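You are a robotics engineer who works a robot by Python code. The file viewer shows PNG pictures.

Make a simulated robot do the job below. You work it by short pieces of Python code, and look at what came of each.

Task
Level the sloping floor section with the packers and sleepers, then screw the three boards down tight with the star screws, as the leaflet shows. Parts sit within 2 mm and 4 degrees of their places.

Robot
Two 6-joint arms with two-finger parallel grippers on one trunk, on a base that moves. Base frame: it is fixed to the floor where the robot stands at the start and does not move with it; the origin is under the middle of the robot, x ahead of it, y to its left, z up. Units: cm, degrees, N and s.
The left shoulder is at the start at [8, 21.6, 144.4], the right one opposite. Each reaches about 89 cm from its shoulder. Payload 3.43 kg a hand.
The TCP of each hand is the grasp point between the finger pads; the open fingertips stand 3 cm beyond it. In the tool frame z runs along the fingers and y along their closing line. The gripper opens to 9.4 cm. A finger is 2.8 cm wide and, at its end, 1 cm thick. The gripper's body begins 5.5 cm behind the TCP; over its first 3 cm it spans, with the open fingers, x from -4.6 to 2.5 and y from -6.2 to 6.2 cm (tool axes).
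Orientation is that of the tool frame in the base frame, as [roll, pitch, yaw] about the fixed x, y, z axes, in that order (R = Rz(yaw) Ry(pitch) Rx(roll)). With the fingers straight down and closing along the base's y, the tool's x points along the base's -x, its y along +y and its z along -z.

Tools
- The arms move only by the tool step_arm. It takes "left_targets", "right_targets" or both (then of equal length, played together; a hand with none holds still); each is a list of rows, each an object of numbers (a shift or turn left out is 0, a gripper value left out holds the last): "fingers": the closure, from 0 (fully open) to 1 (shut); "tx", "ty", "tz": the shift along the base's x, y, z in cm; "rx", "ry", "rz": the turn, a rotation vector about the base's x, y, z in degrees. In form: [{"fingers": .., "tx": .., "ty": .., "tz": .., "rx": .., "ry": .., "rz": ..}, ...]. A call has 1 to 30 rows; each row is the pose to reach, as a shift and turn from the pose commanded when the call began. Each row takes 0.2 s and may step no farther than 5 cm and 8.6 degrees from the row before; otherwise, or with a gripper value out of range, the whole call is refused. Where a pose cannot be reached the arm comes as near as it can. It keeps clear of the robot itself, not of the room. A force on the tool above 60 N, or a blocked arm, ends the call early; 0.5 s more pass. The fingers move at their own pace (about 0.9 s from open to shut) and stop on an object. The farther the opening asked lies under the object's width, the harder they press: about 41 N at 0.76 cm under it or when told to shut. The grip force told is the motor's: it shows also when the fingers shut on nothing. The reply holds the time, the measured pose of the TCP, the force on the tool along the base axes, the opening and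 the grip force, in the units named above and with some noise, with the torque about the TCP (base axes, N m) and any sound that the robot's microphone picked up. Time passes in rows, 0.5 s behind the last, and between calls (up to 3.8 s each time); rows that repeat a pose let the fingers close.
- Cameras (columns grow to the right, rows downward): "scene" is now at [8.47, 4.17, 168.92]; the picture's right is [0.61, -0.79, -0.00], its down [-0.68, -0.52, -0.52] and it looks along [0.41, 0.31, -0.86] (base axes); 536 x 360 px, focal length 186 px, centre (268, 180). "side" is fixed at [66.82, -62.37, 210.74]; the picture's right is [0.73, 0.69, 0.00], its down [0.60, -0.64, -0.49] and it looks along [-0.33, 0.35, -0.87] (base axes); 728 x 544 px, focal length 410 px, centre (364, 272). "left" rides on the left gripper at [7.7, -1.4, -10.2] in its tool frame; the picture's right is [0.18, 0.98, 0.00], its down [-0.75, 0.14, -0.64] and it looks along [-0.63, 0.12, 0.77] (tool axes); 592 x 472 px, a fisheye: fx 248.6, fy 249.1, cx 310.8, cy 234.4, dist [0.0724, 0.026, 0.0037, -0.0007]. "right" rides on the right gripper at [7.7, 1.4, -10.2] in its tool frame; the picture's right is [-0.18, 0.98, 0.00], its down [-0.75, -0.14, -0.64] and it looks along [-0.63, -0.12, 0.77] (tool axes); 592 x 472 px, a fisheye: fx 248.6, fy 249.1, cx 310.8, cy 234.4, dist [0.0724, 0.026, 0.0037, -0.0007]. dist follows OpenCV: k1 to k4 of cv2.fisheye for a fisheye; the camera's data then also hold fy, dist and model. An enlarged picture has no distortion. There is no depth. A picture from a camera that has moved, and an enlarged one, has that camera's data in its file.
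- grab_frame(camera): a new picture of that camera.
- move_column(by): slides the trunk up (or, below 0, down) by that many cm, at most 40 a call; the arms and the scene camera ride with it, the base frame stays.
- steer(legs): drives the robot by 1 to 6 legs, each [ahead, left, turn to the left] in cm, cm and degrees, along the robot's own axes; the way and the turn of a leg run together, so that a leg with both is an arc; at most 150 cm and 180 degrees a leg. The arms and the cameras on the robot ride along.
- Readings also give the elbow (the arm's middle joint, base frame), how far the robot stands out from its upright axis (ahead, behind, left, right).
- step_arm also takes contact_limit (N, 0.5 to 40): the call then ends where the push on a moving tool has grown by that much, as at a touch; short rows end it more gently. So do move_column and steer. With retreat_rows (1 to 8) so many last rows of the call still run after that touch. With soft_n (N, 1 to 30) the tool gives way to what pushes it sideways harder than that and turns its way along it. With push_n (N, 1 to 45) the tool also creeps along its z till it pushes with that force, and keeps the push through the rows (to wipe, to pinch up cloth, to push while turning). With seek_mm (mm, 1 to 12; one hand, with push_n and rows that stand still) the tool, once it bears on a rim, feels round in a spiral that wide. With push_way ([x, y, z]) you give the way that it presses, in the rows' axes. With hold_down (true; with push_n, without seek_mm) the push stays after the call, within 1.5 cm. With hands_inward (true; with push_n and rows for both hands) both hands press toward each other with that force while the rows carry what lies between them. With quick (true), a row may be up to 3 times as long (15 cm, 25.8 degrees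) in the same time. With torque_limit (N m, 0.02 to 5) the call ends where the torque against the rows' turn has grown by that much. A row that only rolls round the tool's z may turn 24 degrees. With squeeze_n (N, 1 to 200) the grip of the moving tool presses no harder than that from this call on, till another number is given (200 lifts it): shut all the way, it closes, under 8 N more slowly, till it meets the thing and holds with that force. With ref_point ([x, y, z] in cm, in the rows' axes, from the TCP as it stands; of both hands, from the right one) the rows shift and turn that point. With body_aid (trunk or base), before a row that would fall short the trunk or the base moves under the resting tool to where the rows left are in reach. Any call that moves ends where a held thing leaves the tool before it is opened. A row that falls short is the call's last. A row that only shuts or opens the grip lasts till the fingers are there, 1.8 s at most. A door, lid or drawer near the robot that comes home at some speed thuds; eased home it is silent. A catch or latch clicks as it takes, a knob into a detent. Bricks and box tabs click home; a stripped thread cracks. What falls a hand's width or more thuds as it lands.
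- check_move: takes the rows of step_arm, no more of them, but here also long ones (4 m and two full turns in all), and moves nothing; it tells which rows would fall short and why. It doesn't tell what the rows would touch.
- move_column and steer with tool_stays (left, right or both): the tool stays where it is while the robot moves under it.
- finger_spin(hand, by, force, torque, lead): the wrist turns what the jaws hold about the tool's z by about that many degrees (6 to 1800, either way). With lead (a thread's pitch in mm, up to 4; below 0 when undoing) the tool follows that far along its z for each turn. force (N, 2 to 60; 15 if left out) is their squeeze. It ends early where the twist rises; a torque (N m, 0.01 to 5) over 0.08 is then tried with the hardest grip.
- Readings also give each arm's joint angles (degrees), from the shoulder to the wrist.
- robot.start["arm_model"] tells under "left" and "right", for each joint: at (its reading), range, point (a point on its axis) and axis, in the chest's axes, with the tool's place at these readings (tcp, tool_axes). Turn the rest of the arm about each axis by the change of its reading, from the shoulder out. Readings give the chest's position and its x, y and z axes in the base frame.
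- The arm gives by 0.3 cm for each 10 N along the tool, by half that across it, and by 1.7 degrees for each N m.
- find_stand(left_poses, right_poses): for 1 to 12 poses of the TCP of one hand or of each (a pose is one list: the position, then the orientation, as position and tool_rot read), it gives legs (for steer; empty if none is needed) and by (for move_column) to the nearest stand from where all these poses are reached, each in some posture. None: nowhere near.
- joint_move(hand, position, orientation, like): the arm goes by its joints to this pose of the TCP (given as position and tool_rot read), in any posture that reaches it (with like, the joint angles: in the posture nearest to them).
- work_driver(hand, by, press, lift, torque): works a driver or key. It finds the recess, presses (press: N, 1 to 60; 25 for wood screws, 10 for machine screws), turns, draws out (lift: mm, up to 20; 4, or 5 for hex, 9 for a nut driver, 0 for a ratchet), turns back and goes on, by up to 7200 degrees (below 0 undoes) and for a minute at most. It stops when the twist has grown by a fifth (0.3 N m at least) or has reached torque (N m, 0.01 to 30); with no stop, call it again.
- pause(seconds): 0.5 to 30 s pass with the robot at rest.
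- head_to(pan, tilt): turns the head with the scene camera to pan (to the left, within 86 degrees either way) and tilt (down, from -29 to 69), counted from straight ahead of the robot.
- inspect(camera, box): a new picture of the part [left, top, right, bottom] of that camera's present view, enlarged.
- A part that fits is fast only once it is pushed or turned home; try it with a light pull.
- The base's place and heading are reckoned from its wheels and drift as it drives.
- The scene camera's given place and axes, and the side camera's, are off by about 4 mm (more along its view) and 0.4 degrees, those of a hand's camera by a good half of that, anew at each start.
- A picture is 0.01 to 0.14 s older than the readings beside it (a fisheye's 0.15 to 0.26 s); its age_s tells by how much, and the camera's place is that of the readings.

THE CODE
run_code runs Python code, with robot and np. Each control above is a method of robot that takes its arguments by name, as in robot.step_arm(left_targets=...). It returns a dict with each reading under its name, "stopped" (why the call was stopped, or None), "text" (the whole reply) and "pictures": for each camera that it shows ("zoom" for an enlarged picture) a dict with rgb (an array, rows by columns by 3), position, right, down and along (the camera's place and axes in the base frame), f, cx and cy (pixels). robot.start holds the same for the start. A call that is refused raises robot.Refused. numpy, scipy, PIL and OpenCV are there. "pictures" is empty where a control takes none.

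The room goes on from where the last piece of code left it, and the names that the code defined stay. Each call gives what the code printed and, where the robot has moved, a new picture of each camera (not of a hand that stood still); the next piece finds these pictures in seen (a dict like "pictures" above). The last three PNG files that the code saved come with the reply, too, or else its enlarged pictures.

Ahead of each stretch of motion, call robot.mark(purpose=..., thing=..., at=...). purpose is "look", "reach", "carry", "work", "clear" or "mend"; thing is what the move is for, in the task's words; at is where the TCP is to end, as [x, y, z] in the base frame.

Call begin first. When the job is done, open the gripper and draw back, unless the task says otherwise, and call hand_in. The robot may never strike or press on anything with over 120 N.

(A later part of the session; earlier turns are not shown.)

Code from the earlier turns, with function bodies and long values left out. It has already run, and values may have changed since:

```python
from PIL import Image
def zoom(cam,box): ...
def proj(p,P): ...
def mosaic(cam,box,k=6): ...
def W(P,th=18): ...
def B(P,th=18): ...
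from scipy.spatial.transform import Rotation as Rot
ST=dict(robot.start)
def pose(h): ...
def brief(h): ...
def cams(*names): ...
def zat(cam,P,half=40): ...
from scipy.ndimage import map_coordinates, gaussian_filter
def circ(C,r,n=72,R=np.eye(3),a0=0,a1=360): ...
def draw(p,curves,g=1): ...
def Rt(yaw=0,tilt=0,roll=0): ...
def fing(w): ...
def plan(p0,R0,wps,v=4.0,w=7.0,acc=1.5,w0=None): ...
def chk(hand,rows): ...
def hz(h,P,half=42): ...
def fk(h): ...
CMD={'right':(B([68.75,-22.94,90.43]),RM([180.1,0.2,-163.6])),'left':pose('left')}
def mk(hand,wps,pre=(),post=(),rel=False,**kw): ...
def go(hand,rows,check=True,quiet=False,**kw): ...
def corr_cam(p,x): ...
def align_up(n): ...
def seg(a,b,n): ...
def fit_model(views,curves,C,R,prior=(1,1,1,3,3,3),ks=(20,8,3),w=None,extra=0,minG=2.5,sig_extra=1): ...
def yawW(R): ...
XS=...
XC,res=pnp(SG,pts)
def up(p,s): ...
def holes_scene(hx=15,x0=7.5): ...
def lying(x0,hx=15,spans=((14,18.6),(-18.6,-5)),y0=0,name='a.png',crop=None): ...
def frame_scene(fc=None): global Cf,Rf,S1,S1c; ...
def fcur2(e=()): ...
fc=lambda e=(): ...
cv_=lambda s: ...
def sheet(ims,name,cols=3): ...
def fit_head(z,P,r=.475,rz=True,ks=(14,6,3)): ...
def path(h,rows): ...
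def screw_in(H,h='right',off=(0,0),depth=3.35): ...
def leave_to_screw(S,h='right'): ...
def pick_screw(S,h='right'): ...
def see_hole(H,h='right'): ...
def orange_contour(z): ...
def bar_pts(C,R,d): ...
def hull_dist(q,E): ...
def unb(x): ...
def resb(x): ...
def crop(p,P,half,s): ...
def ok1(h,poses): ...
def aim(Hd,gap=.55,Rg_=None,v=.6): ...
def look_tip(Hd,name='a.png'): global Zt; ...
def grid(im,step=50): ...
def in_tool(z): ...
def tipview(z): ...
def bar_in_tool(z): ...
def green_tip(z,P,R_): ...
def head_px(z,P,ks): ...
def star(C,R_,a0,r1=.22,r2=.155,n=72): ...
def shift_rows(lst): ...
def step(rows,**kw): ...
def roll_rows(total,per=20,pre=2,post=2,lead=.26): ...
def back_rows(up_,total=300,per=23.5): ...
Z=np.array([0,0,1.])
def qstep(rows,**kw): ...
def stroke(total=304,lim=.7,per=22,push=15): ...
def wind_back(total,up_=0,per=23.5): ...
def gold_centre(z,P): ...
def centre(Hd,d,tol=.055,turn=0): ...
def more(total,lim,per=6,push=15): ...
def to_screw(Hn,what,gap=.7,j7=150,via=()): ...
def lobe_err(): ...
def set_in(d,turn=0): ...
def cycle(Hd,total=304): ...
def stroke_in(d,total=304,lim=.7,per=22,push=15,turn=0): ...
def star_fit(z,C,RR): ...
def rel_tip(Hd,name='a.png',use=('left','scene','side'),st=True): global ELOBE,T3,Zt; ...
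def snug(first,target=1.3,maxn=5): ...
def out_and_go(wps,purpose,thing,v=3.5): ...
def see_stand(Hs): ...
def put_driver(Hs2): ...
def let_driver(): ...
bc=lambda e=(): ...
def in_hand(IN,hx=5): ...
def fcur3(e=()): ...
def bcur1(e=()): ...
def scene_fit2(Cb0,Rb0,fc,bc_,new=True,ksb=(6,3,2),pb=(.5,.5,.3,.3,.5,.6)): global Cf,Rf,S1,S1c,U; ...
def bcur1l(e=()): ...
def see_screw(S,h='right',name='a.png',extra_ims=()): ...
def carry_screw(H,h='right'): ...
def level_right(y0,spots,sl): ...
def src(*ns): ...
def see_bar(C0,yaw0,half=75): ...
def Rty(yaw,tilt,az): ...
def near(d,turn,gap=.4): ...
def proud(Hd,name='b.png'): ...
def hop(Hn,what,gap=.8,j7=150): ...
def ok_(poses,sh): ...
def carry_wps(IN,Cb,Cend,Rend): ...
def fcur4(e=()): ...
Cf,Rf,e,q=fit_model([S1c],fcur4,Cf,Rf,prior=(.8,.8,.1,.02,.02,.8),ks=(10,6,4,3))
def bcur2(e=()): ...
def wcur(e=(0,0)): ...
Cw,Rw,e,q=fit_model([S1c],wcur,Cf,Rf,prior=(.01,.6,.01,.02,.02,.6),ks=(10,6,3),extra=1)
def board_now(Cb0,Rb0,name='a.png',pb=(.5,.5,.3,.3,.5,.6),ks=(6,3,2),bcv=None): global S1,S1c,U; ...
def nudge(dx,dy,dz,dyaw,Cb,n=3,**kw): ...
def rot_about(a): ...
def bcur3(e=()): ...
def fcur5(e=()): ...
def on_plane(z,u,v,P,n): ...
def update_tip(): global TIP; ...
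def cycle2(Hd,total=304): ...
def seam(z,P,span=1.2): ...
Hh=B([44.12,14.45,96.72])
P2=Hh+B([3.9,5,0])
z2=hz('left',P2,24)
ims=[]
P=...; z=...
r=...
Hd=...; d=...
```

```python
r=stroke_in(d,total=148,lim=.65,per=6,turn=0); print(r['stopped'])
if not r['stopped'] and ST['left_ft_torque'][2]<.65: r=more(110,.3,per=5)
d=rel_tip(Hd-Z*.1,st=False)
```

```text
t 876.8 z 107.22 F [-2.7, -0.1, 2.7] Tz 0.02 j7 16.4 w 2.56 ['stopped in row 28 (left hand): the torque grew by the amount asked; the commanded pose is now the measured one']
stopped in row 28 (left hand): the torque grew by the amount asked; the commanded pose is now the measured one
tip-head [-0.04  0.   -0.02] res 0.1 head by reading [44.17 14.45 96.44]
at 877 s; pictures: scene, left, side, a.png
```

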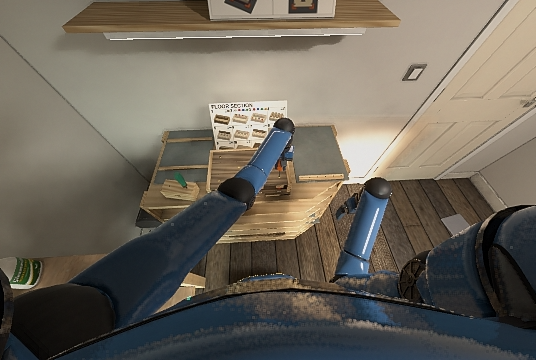

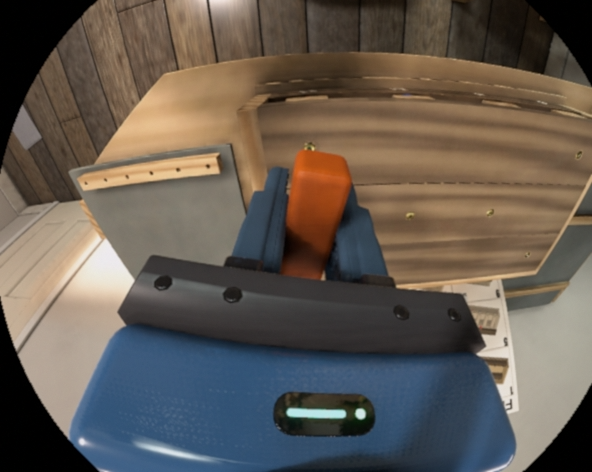

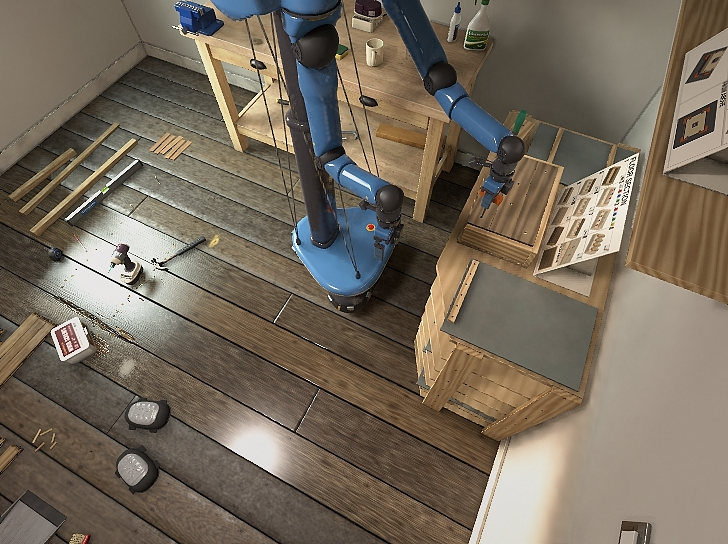

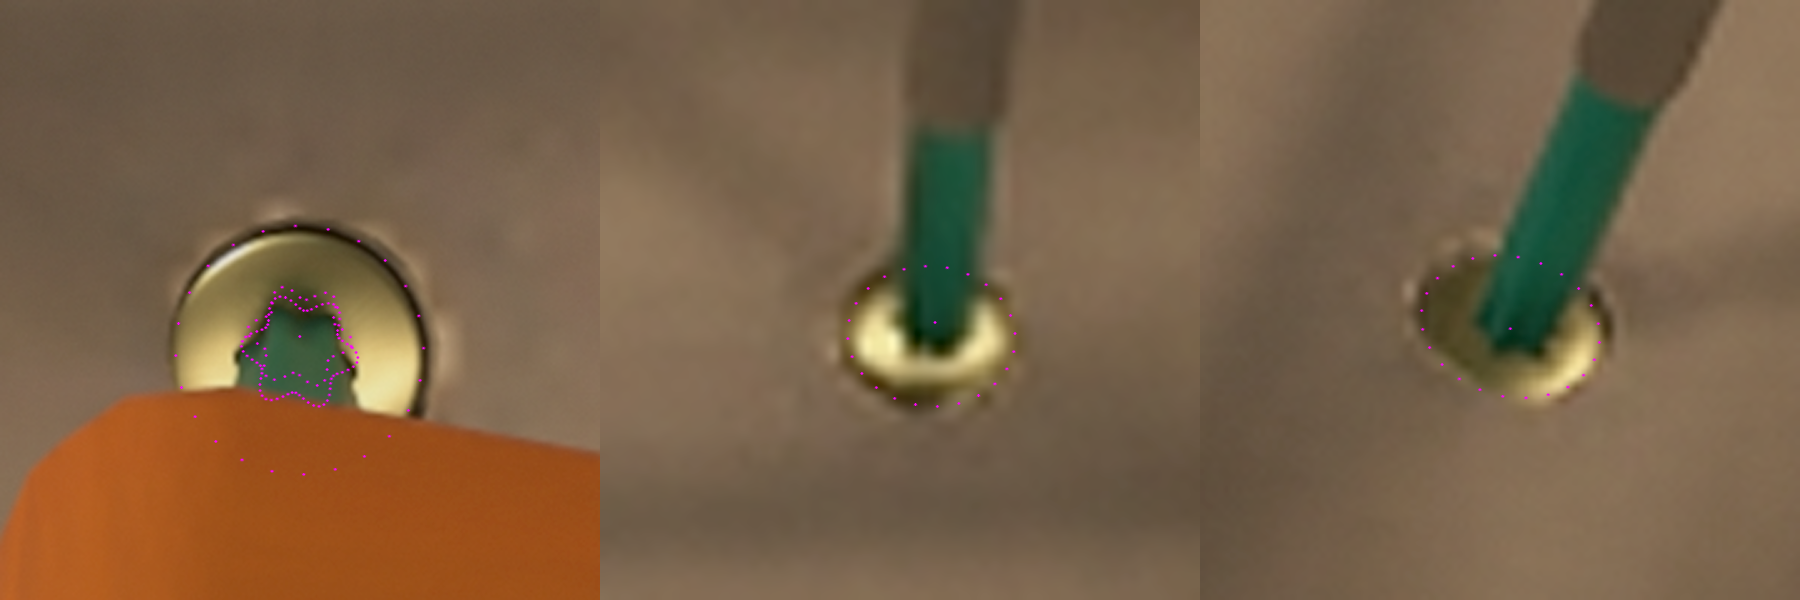

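```python
print(snug(19))
d=rel_tip(Hd-Z*.14,st=False)
cams('side'); P=Hh+B([4.03,-2,0]); z=corr_cam(zat('side',P,20),XS); print('front seam right',seam(z,P)); Image.fromarray(z['rgb']).save('b.png')
```

```text
t 878.5 z 107.33 F [-2.2, -0.3, 14.1] Tz 1.08 j7 -0.5 w 2.57 []
  t 879.5 z 107.32 F [-1.3, 0.3, 14.3] Tz 1.28 j7 -6.5 w 2.61 []
[(19, 1.08), (6.285714285714285, 1.28)]
tip-head [ 0.03 -0.02  0.02] res 0.032 head by reading [44.27 14.48 96.5 ] 
front seam right 0.118
at 879 s; pictures: scene, left, side, a.png, b.png
```

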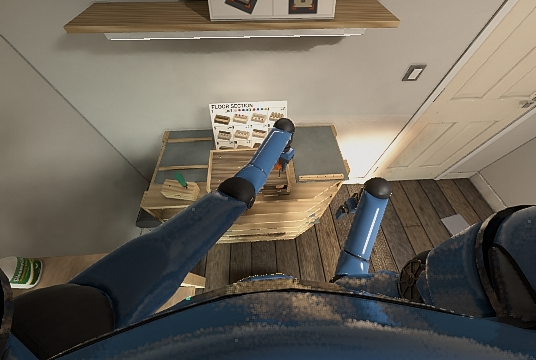

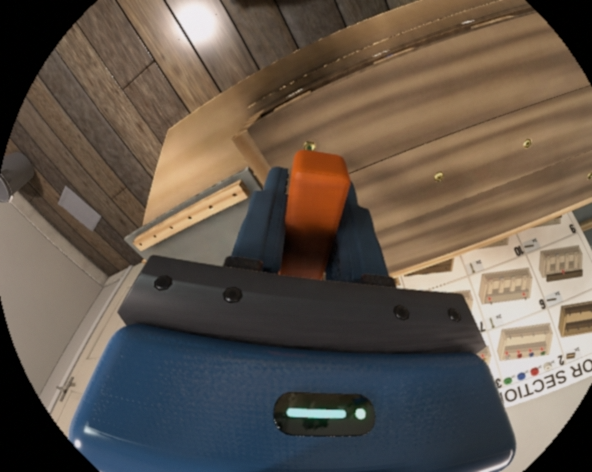

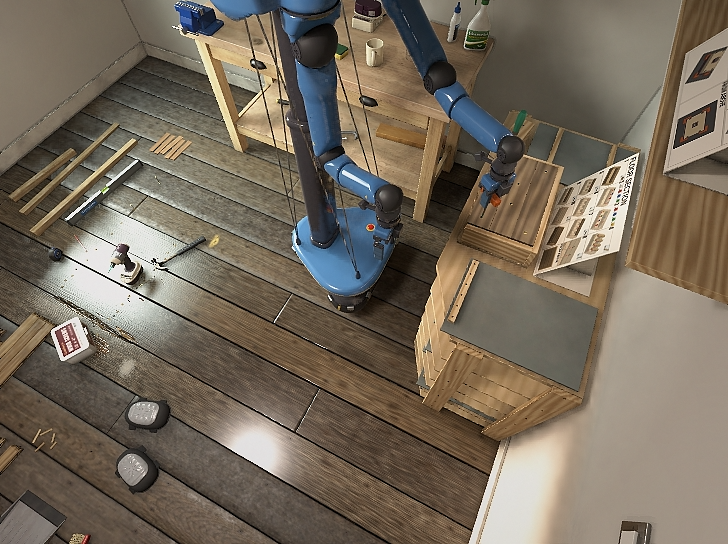

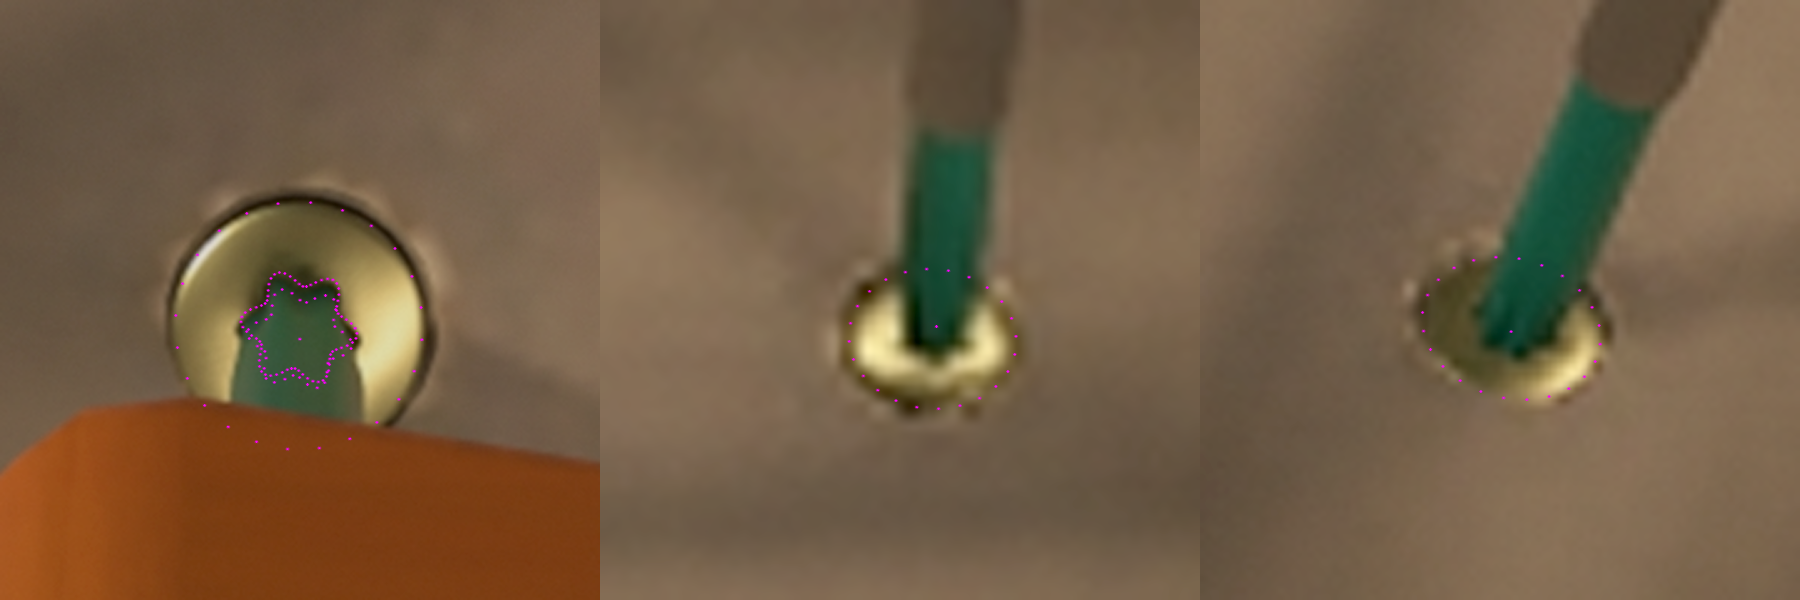

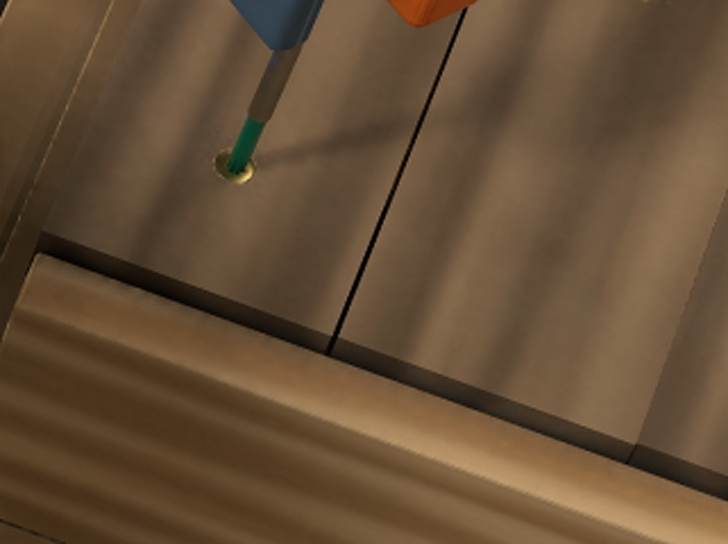

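```python
TIP=np.array([.12,0.0,10.75])
Hs=B([46.02,70.05,92.95]); Rd=Rt(-12)
Ph=Hs+Z*.85-Rd@TIP
wps=[(B([47,32,108.9]),Rt(-30),6),(B([52.5,52,108.6]),Rty(-20,3,5),5),(B([54,61,107.4]),Rty(-16,6,13),3),(B([52.5,69,105.6]),Rty(-13,7,20),3),(Ph,Rd,0)]
pp,RR=pose('left')
ps=plan(pp+Z*1.5,RR,wps,v=3.8,w=8.2,acc=1.2)
G=np.array([44.2,60.95])
print(len(ps),'green',min(np.hypot(*(W(p_)[:2]-G)) for p_,R_,_ in ps),'bar ends',min(np.hypot(*(W(p_+R_@[s*3.8,0,-1.2])[:2]-G)) for p_,R_,_ in ps for s in(-1,1)),'tip over frame',min(W(p_+R_@TIP)[2] for p_,R_,_ in ps if W(p_)[1]<53))
r=out_and_go(wps,'carry','T-handle star driver, back to its stand',v=3.8)
Hs2=see_stand(Hs)
```

```text
20 green 9.279546095540152 bar ends 5.793768016092037 tip over frame 97.65105115376402
25 rows
  t 884.5 z 104.53 F [0.4, 2.1, -1.3] Tz -0.02 j7 -34.7 w 2.58 []
   tip in tool [ 0.24 -0.01 10.75] seen 161.0
hole [45.92 70.07 92.95] tip-hole [-0.25  0.24  0.83]
at 885 s; pictures: scene, left, side, a.png
```

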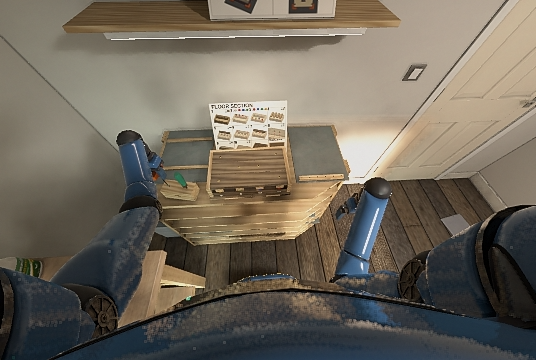

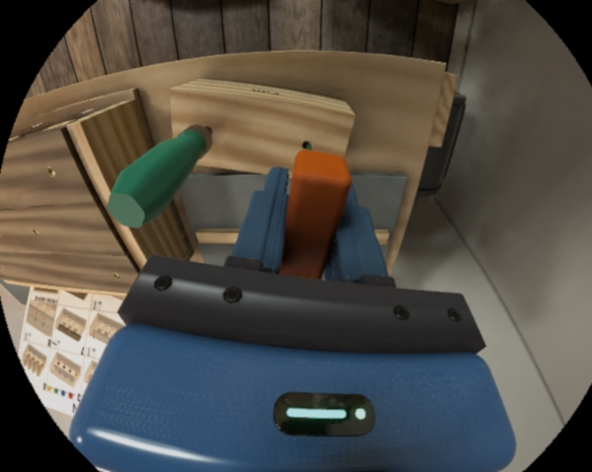

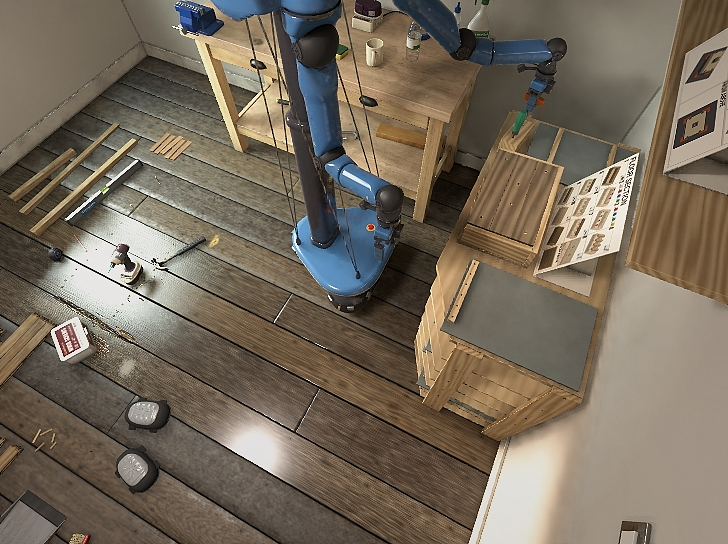

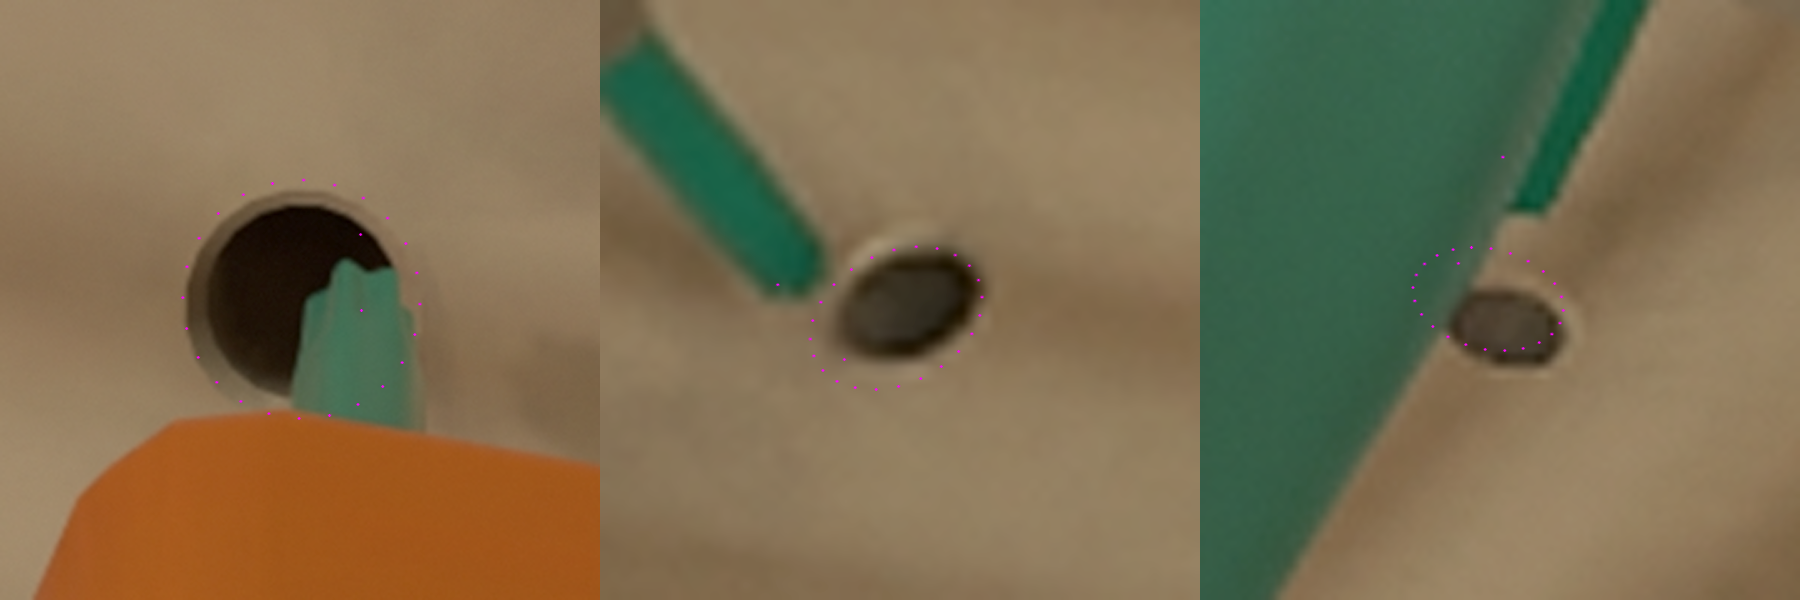

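```python
Hs2=Hs2+B([.04,0,0])
pp,RR=pose('left'); ax=RR@np.array([.2,0,11.9]); ax/=np.linalg.norm(ax); R1=align_up(-ax)@RR
print(np.degrees(Rot.from_matrix(R1@RR.T).magnitude()), R1@np.array([.2,0,11.9]))
p1=Hs2+Z*.25-R1@TIP
rows=mk('left',[(p1+Z*.15,R1,.1),(p1-Z*6.57,R1,0)],rel=True,v=1.0,acc=.3); print(len(rows),chk('left',rows))
r=qstep(rows,contact_limit=6); pp,RR=pose('left'); print('depth',Hs2[2]-(pp+RR@TIP)[2]); brief('left')
```

```text
1.3246934381982505 [  0.   -0.  -11.9]
11 every row is in reach
  t 888.1 z 97.38 F [-0.3, -0.5, 1.4] Tz 0.02 j7 -35.2 w 2.58 []
depth 6.3224356773549175
left t 888.1 W [46.19 70.02 97.38] rot [-179.7, 1.1, -173.9] F [-0.3, -0.5, 1.4] T [0.0, 0.05, 0.02] w 2.58 gf 40.7 stop None
at 888 s; pictures: scene, left, side
```

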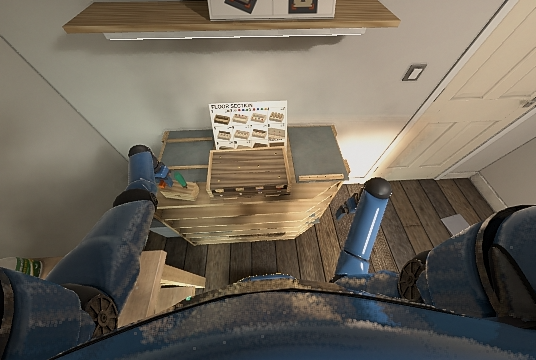

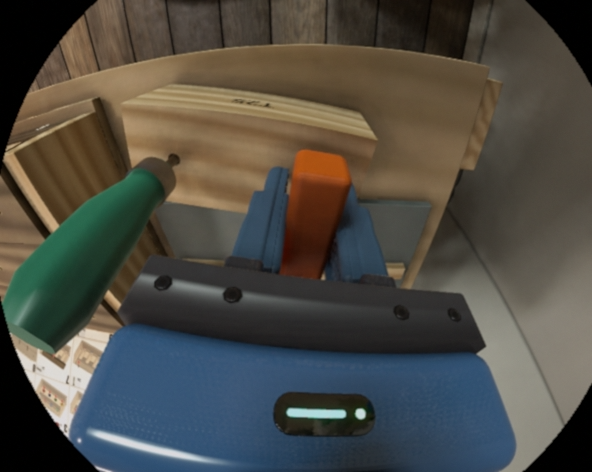

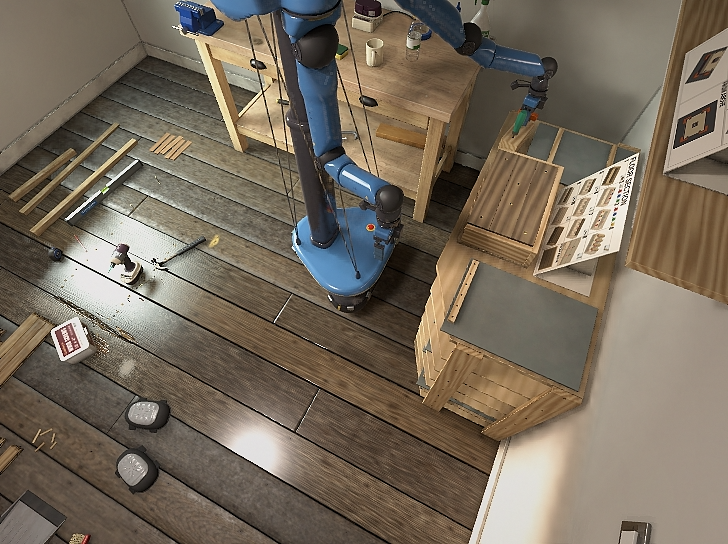

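```python
pp,RR=pose('left'); CMD['left']=(pp,RR)
Pe=B([36,71.5,110])
wps=[(pp+Z*7.2,RR,1.0,4.6),(B([42,71,107.2]),Rty(-10,5,27),2,4.6),(Pe,Rty(-6,12,28),0,9.4)]
rows=mk('left',wps,v=3,acc=1.2,post=(9.4,)); t=chk('left',rows); print(t); assert 'every row' in t
robot.mark(purpose='clear',thing='T-handle star driver',at=Pe.tolist())
go('left',[dict(fingers=fing(4.6))],quiet=True)
go('left',rows)
cams('scene','side')
z=zoom('side',[445,95,595,275]); Image.fromarray(z['rgb']).save('b.png')
S1=mosaic('scene',[200,140,300,205]); S1c=corr_cam(S1,XC); U=up(S1c,2.8); Image.fromarray(U['rgb']).save('a.png')
```

```text
every row is in reach
left t 891.1 W [ 35.93  71.39 110.04] rot [173.3, 10.0, -168.4] F [-0.5, -0.2, 0.5] T [0.01, -0.01, -0.02] w 9.41 gf 0.0 stop None
   err [-0.07 -0.11  0.04] [-0.09 -0.07  0.18]
at 891 s; pictures: scene, left, side, b.png, a.png
```

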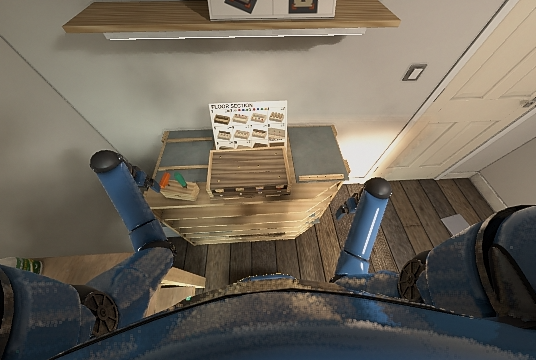

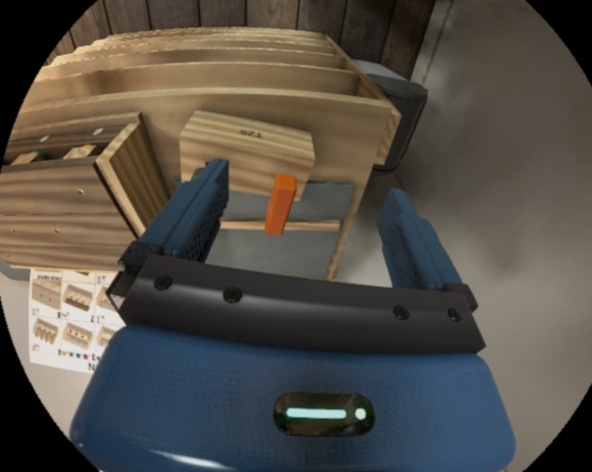

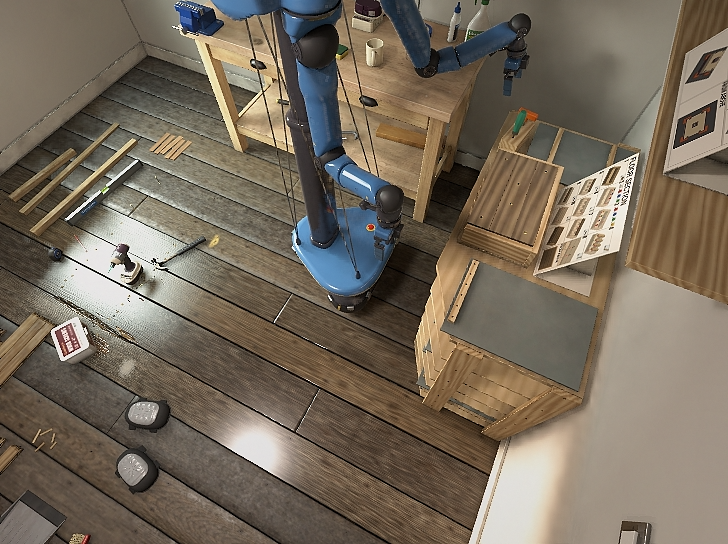

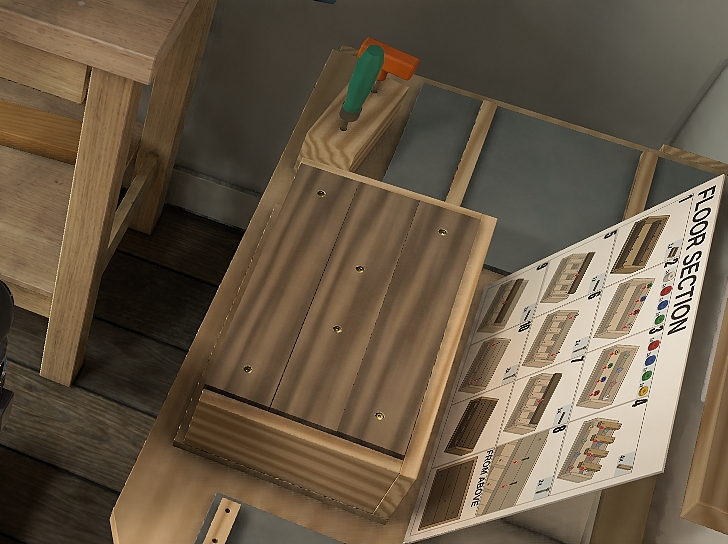

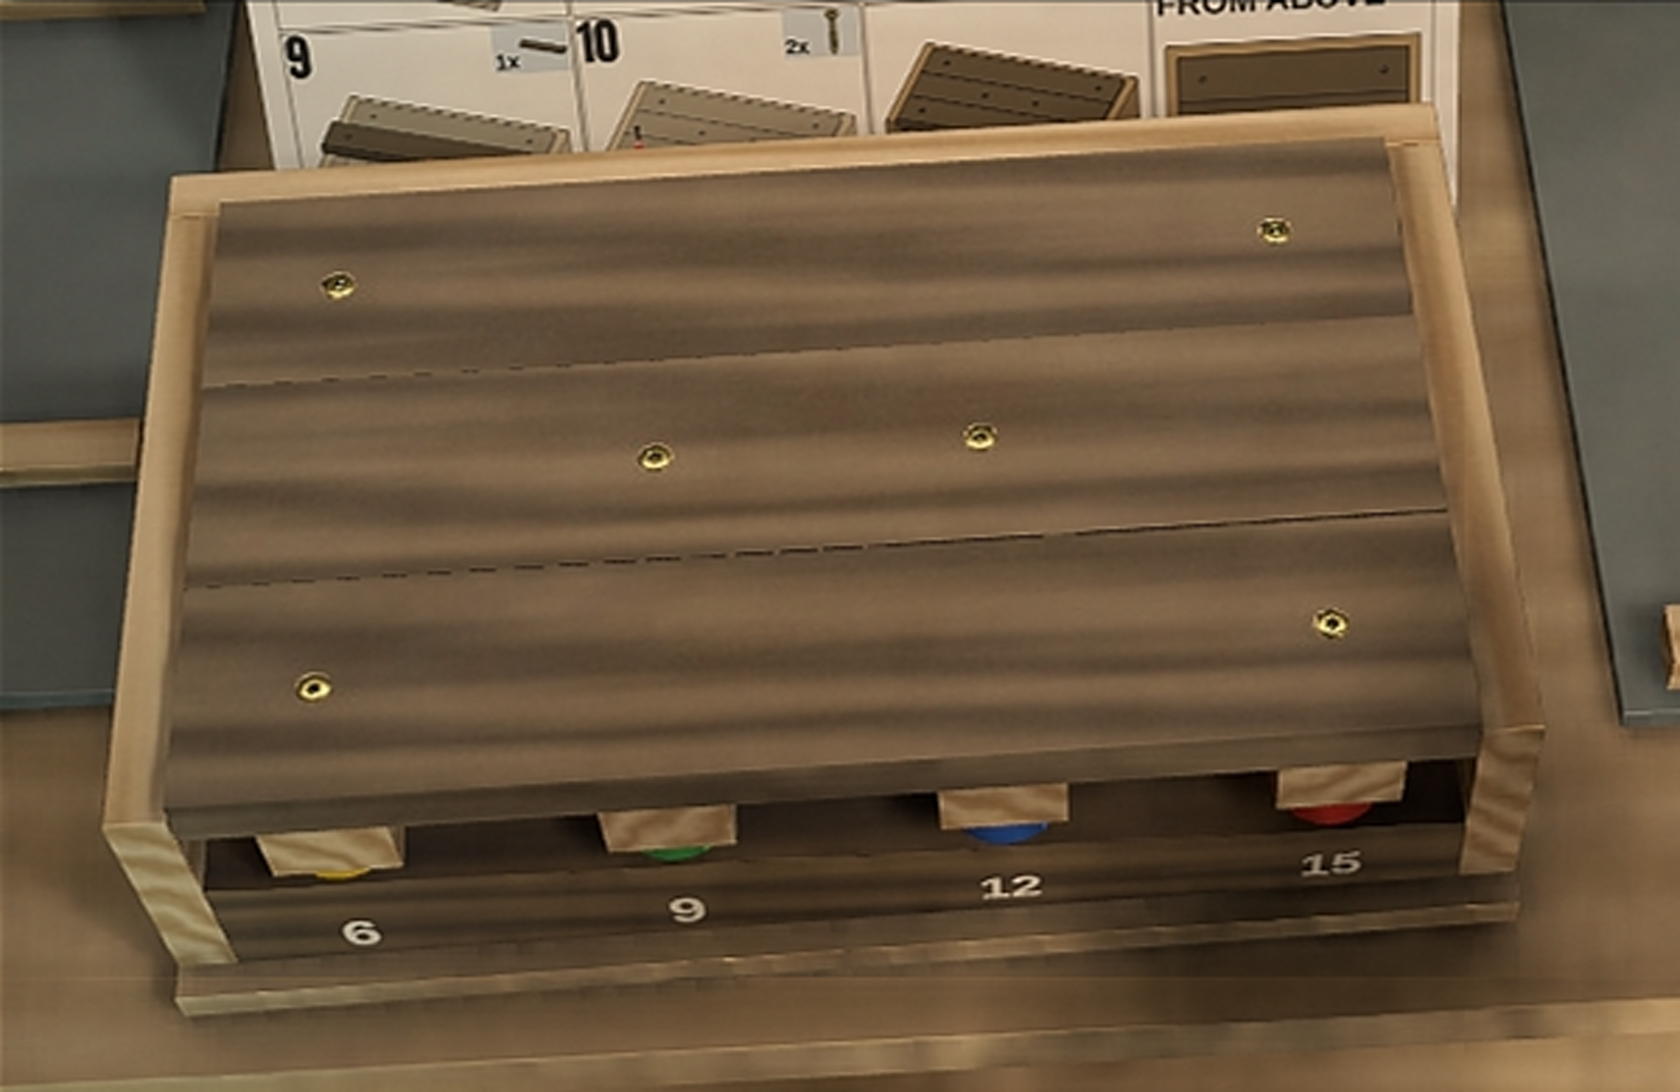

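```python
SS=mosaic('side',[460,143,570,262]); SSc=corr_cam(SS,XS)
def wall_cur(e=(0,0)):
    return [(seg([-11.0,s*20.9,1.2],[12.5,s*20.9,1.2],120),1) for s in(-1,1)]+[(seg([13.25+e[0],-20,1.2],[13.25+e[0],20,1.2],150),1)]+[(seg([-11.45-e[0],s*19.3,1.2],[-11.45-e[0],s*20.7,1.2],12),.01) for s in(-1,1)]
for nm,view in(('scene',S1c),('side',SSc)):
    Cw2,Rw2,e,q=fit_model([view],wall_cur,Cw,Rw,prior=(.8,.8,.1,.05,.05,.6),ks=(10,6,3),extra=1,sig_extra=.001)
    print(nm,'walls',W(Cw2),round(yawW(Rw2),2),q)
    def top_cur(x0,hy,edge):
        return lambda e=():[(seg([-3.4,s*19,0],[3.4,s*19,0],40),1) for s in(-1,1)]+[(circ([0,s*hy,0],.5,24),.8) for s in(-1,1)]+[(seg([ed*3.785,-18,0],[ed*3.785,18,0],120),.4) for ed in edge]
    ov=[P[::3]@Rw2.T+Cw2 for P,_ in wall_cur()]
    for bn,x0,hy,edge in(('back',7.6,15,(1,)),('middle',0,5,()),('front',-7.6,15,(-1,))):
        cv_=top_cur(x0,hy,edge)
        C_,R_,_,q=fit_model([view],cv_,Cw2+Rw2@[x0,0,1.8],Rw2,prior=(.5,.5,.01,.02,.02,.6),ks=(4,3,2))
        print('   ',bn,'off',np.round(Rw2.T@(C_-Cw2)-[x0,0,1.8],2),'yaw',round(yawW(R_)-yawW(Rw2),2),q); ov+=[P[::2]@R_.T+C_ for P,_ in cv_()]
    if nm=='side': Image.fromarray(draw(up(view,2),ov,.8)).save('a.png')
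cams('side'); ims=[]
for x,y in((7.6,15),(0,5),(-7.6,15),(7.6,-15),(0,-5),(-7.6,-15)):
    P=Cw2+Rw2@[x,y,1.8]; ims.append(crop(corr_cam(zat('side',P,20),XS),P,55,4)['rgb'])
sheet(ims,'b.png')
z=hz('right',Cf+Rf@[-11,-6,-2],60); Image.fromarray(z['rgb']).save('c.png')
for h in('left','right'): brief(h)
```

```text
scene walls [51.71 29.41 95.04] -0.45 (0.12, 385, 392)
    back off [-0.02  0.07  0.  ] yaw -0.24 (0.1, 232, 237)
    middle off [0.07 0.02 0.  ] yaw -0.01 (0.14, 112, 115)
    front off [0.05 0.01 0.  ] yaw -0.23 (0.11, 194, 203)
side walls [52.1  29.24 94.98] -0.26 (0.13, 401, 407)
    back off [-0.07  0.21 -0.  ] yaw -0.13 (0.25, 221, 224)
    middle off [-0.03  0.15 -0.  ] yaw -0.06 (0.28, 119, 121)
    front off [-0.05  0.16 -0.  ] yaw -0.34 (0.22, 211, 221)
left t 891.1 W [ 35.93  71.39 110.04] rot [173.3, 10.0, -168.4] F [-0.5, -0.2, 0.5] T [0.01, -0.01, -0.02] w 9.41 gf 0.0 stop None
right t 891.1 W [ 19.68 -12.02 103.06] rot [-179.9, 0.2, -163.6] F [-0.3, 0.3, 0.1] T [-0.01, 0.01, 0.0] w 9.42 gf 0.1 stop None
at 891 s; pictures: a.png, b.png, c.png
```

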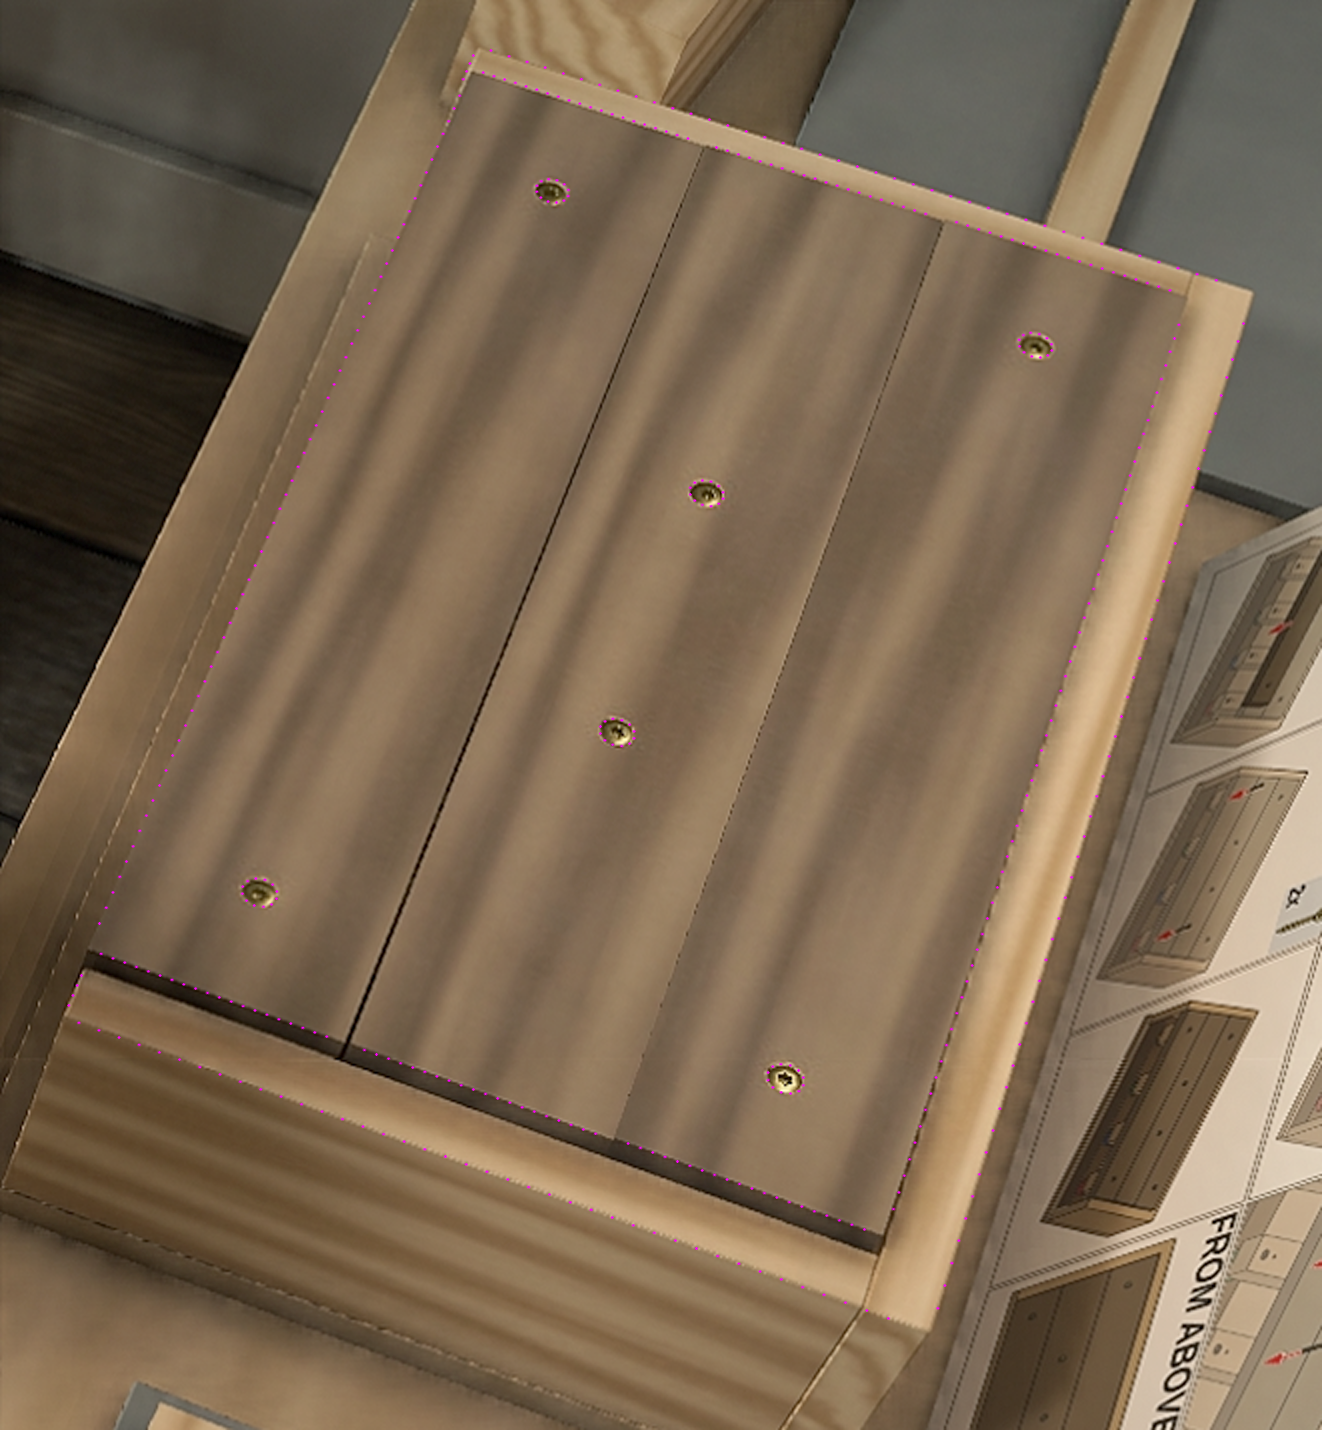

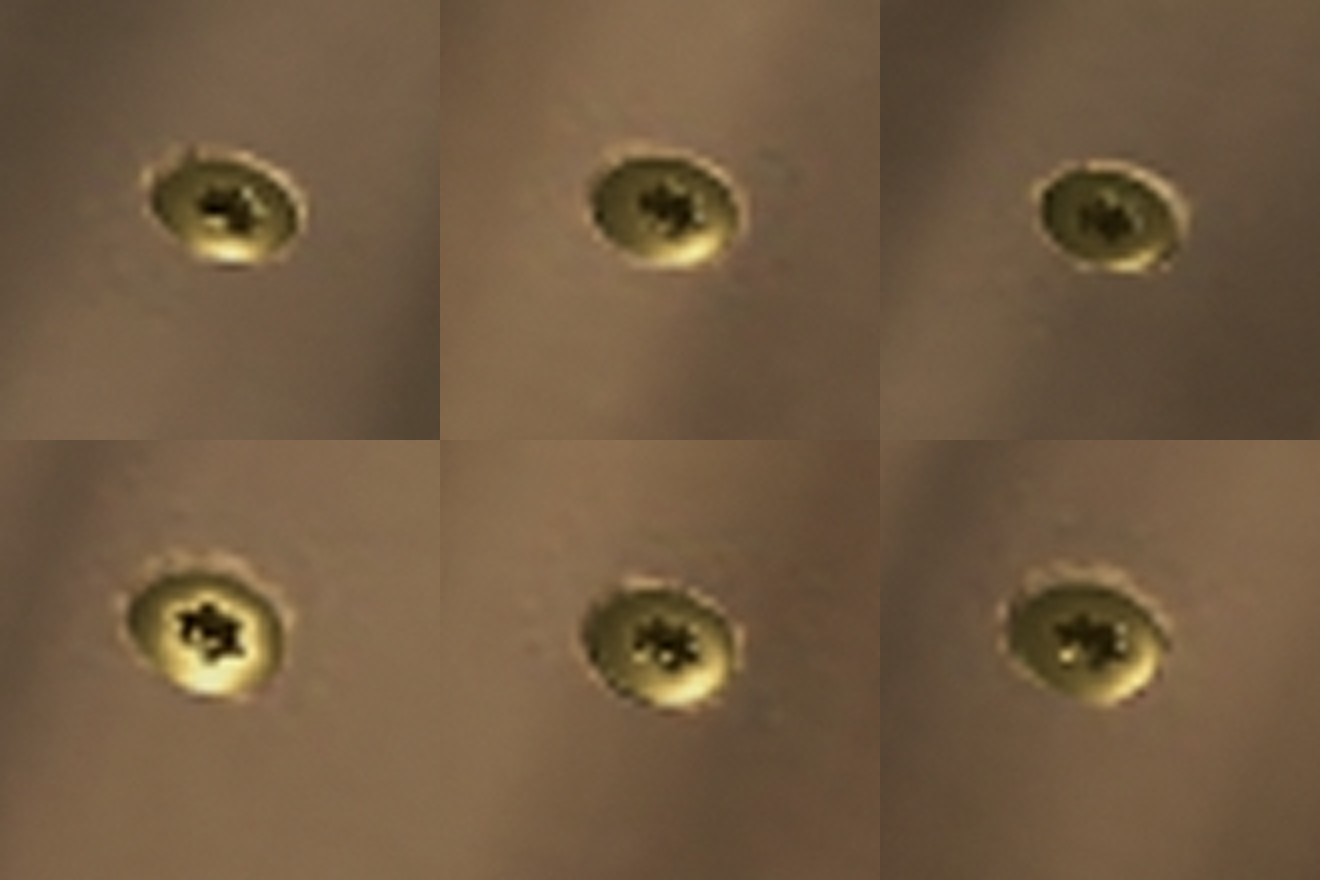

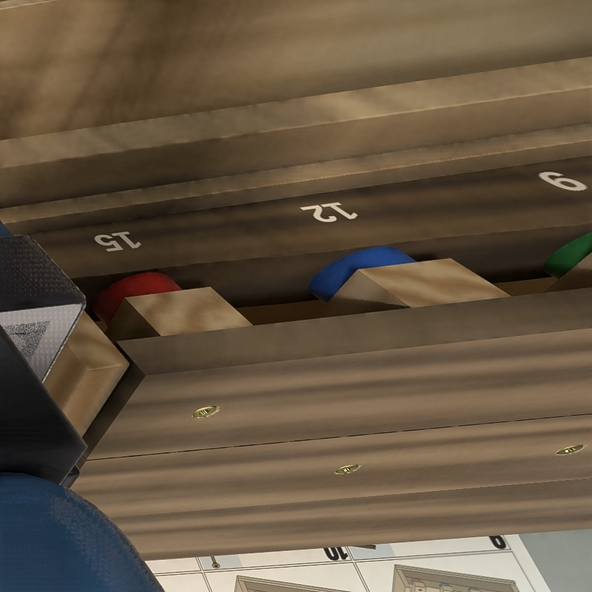

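Request:
hand_in()

```text
Handed in.
```

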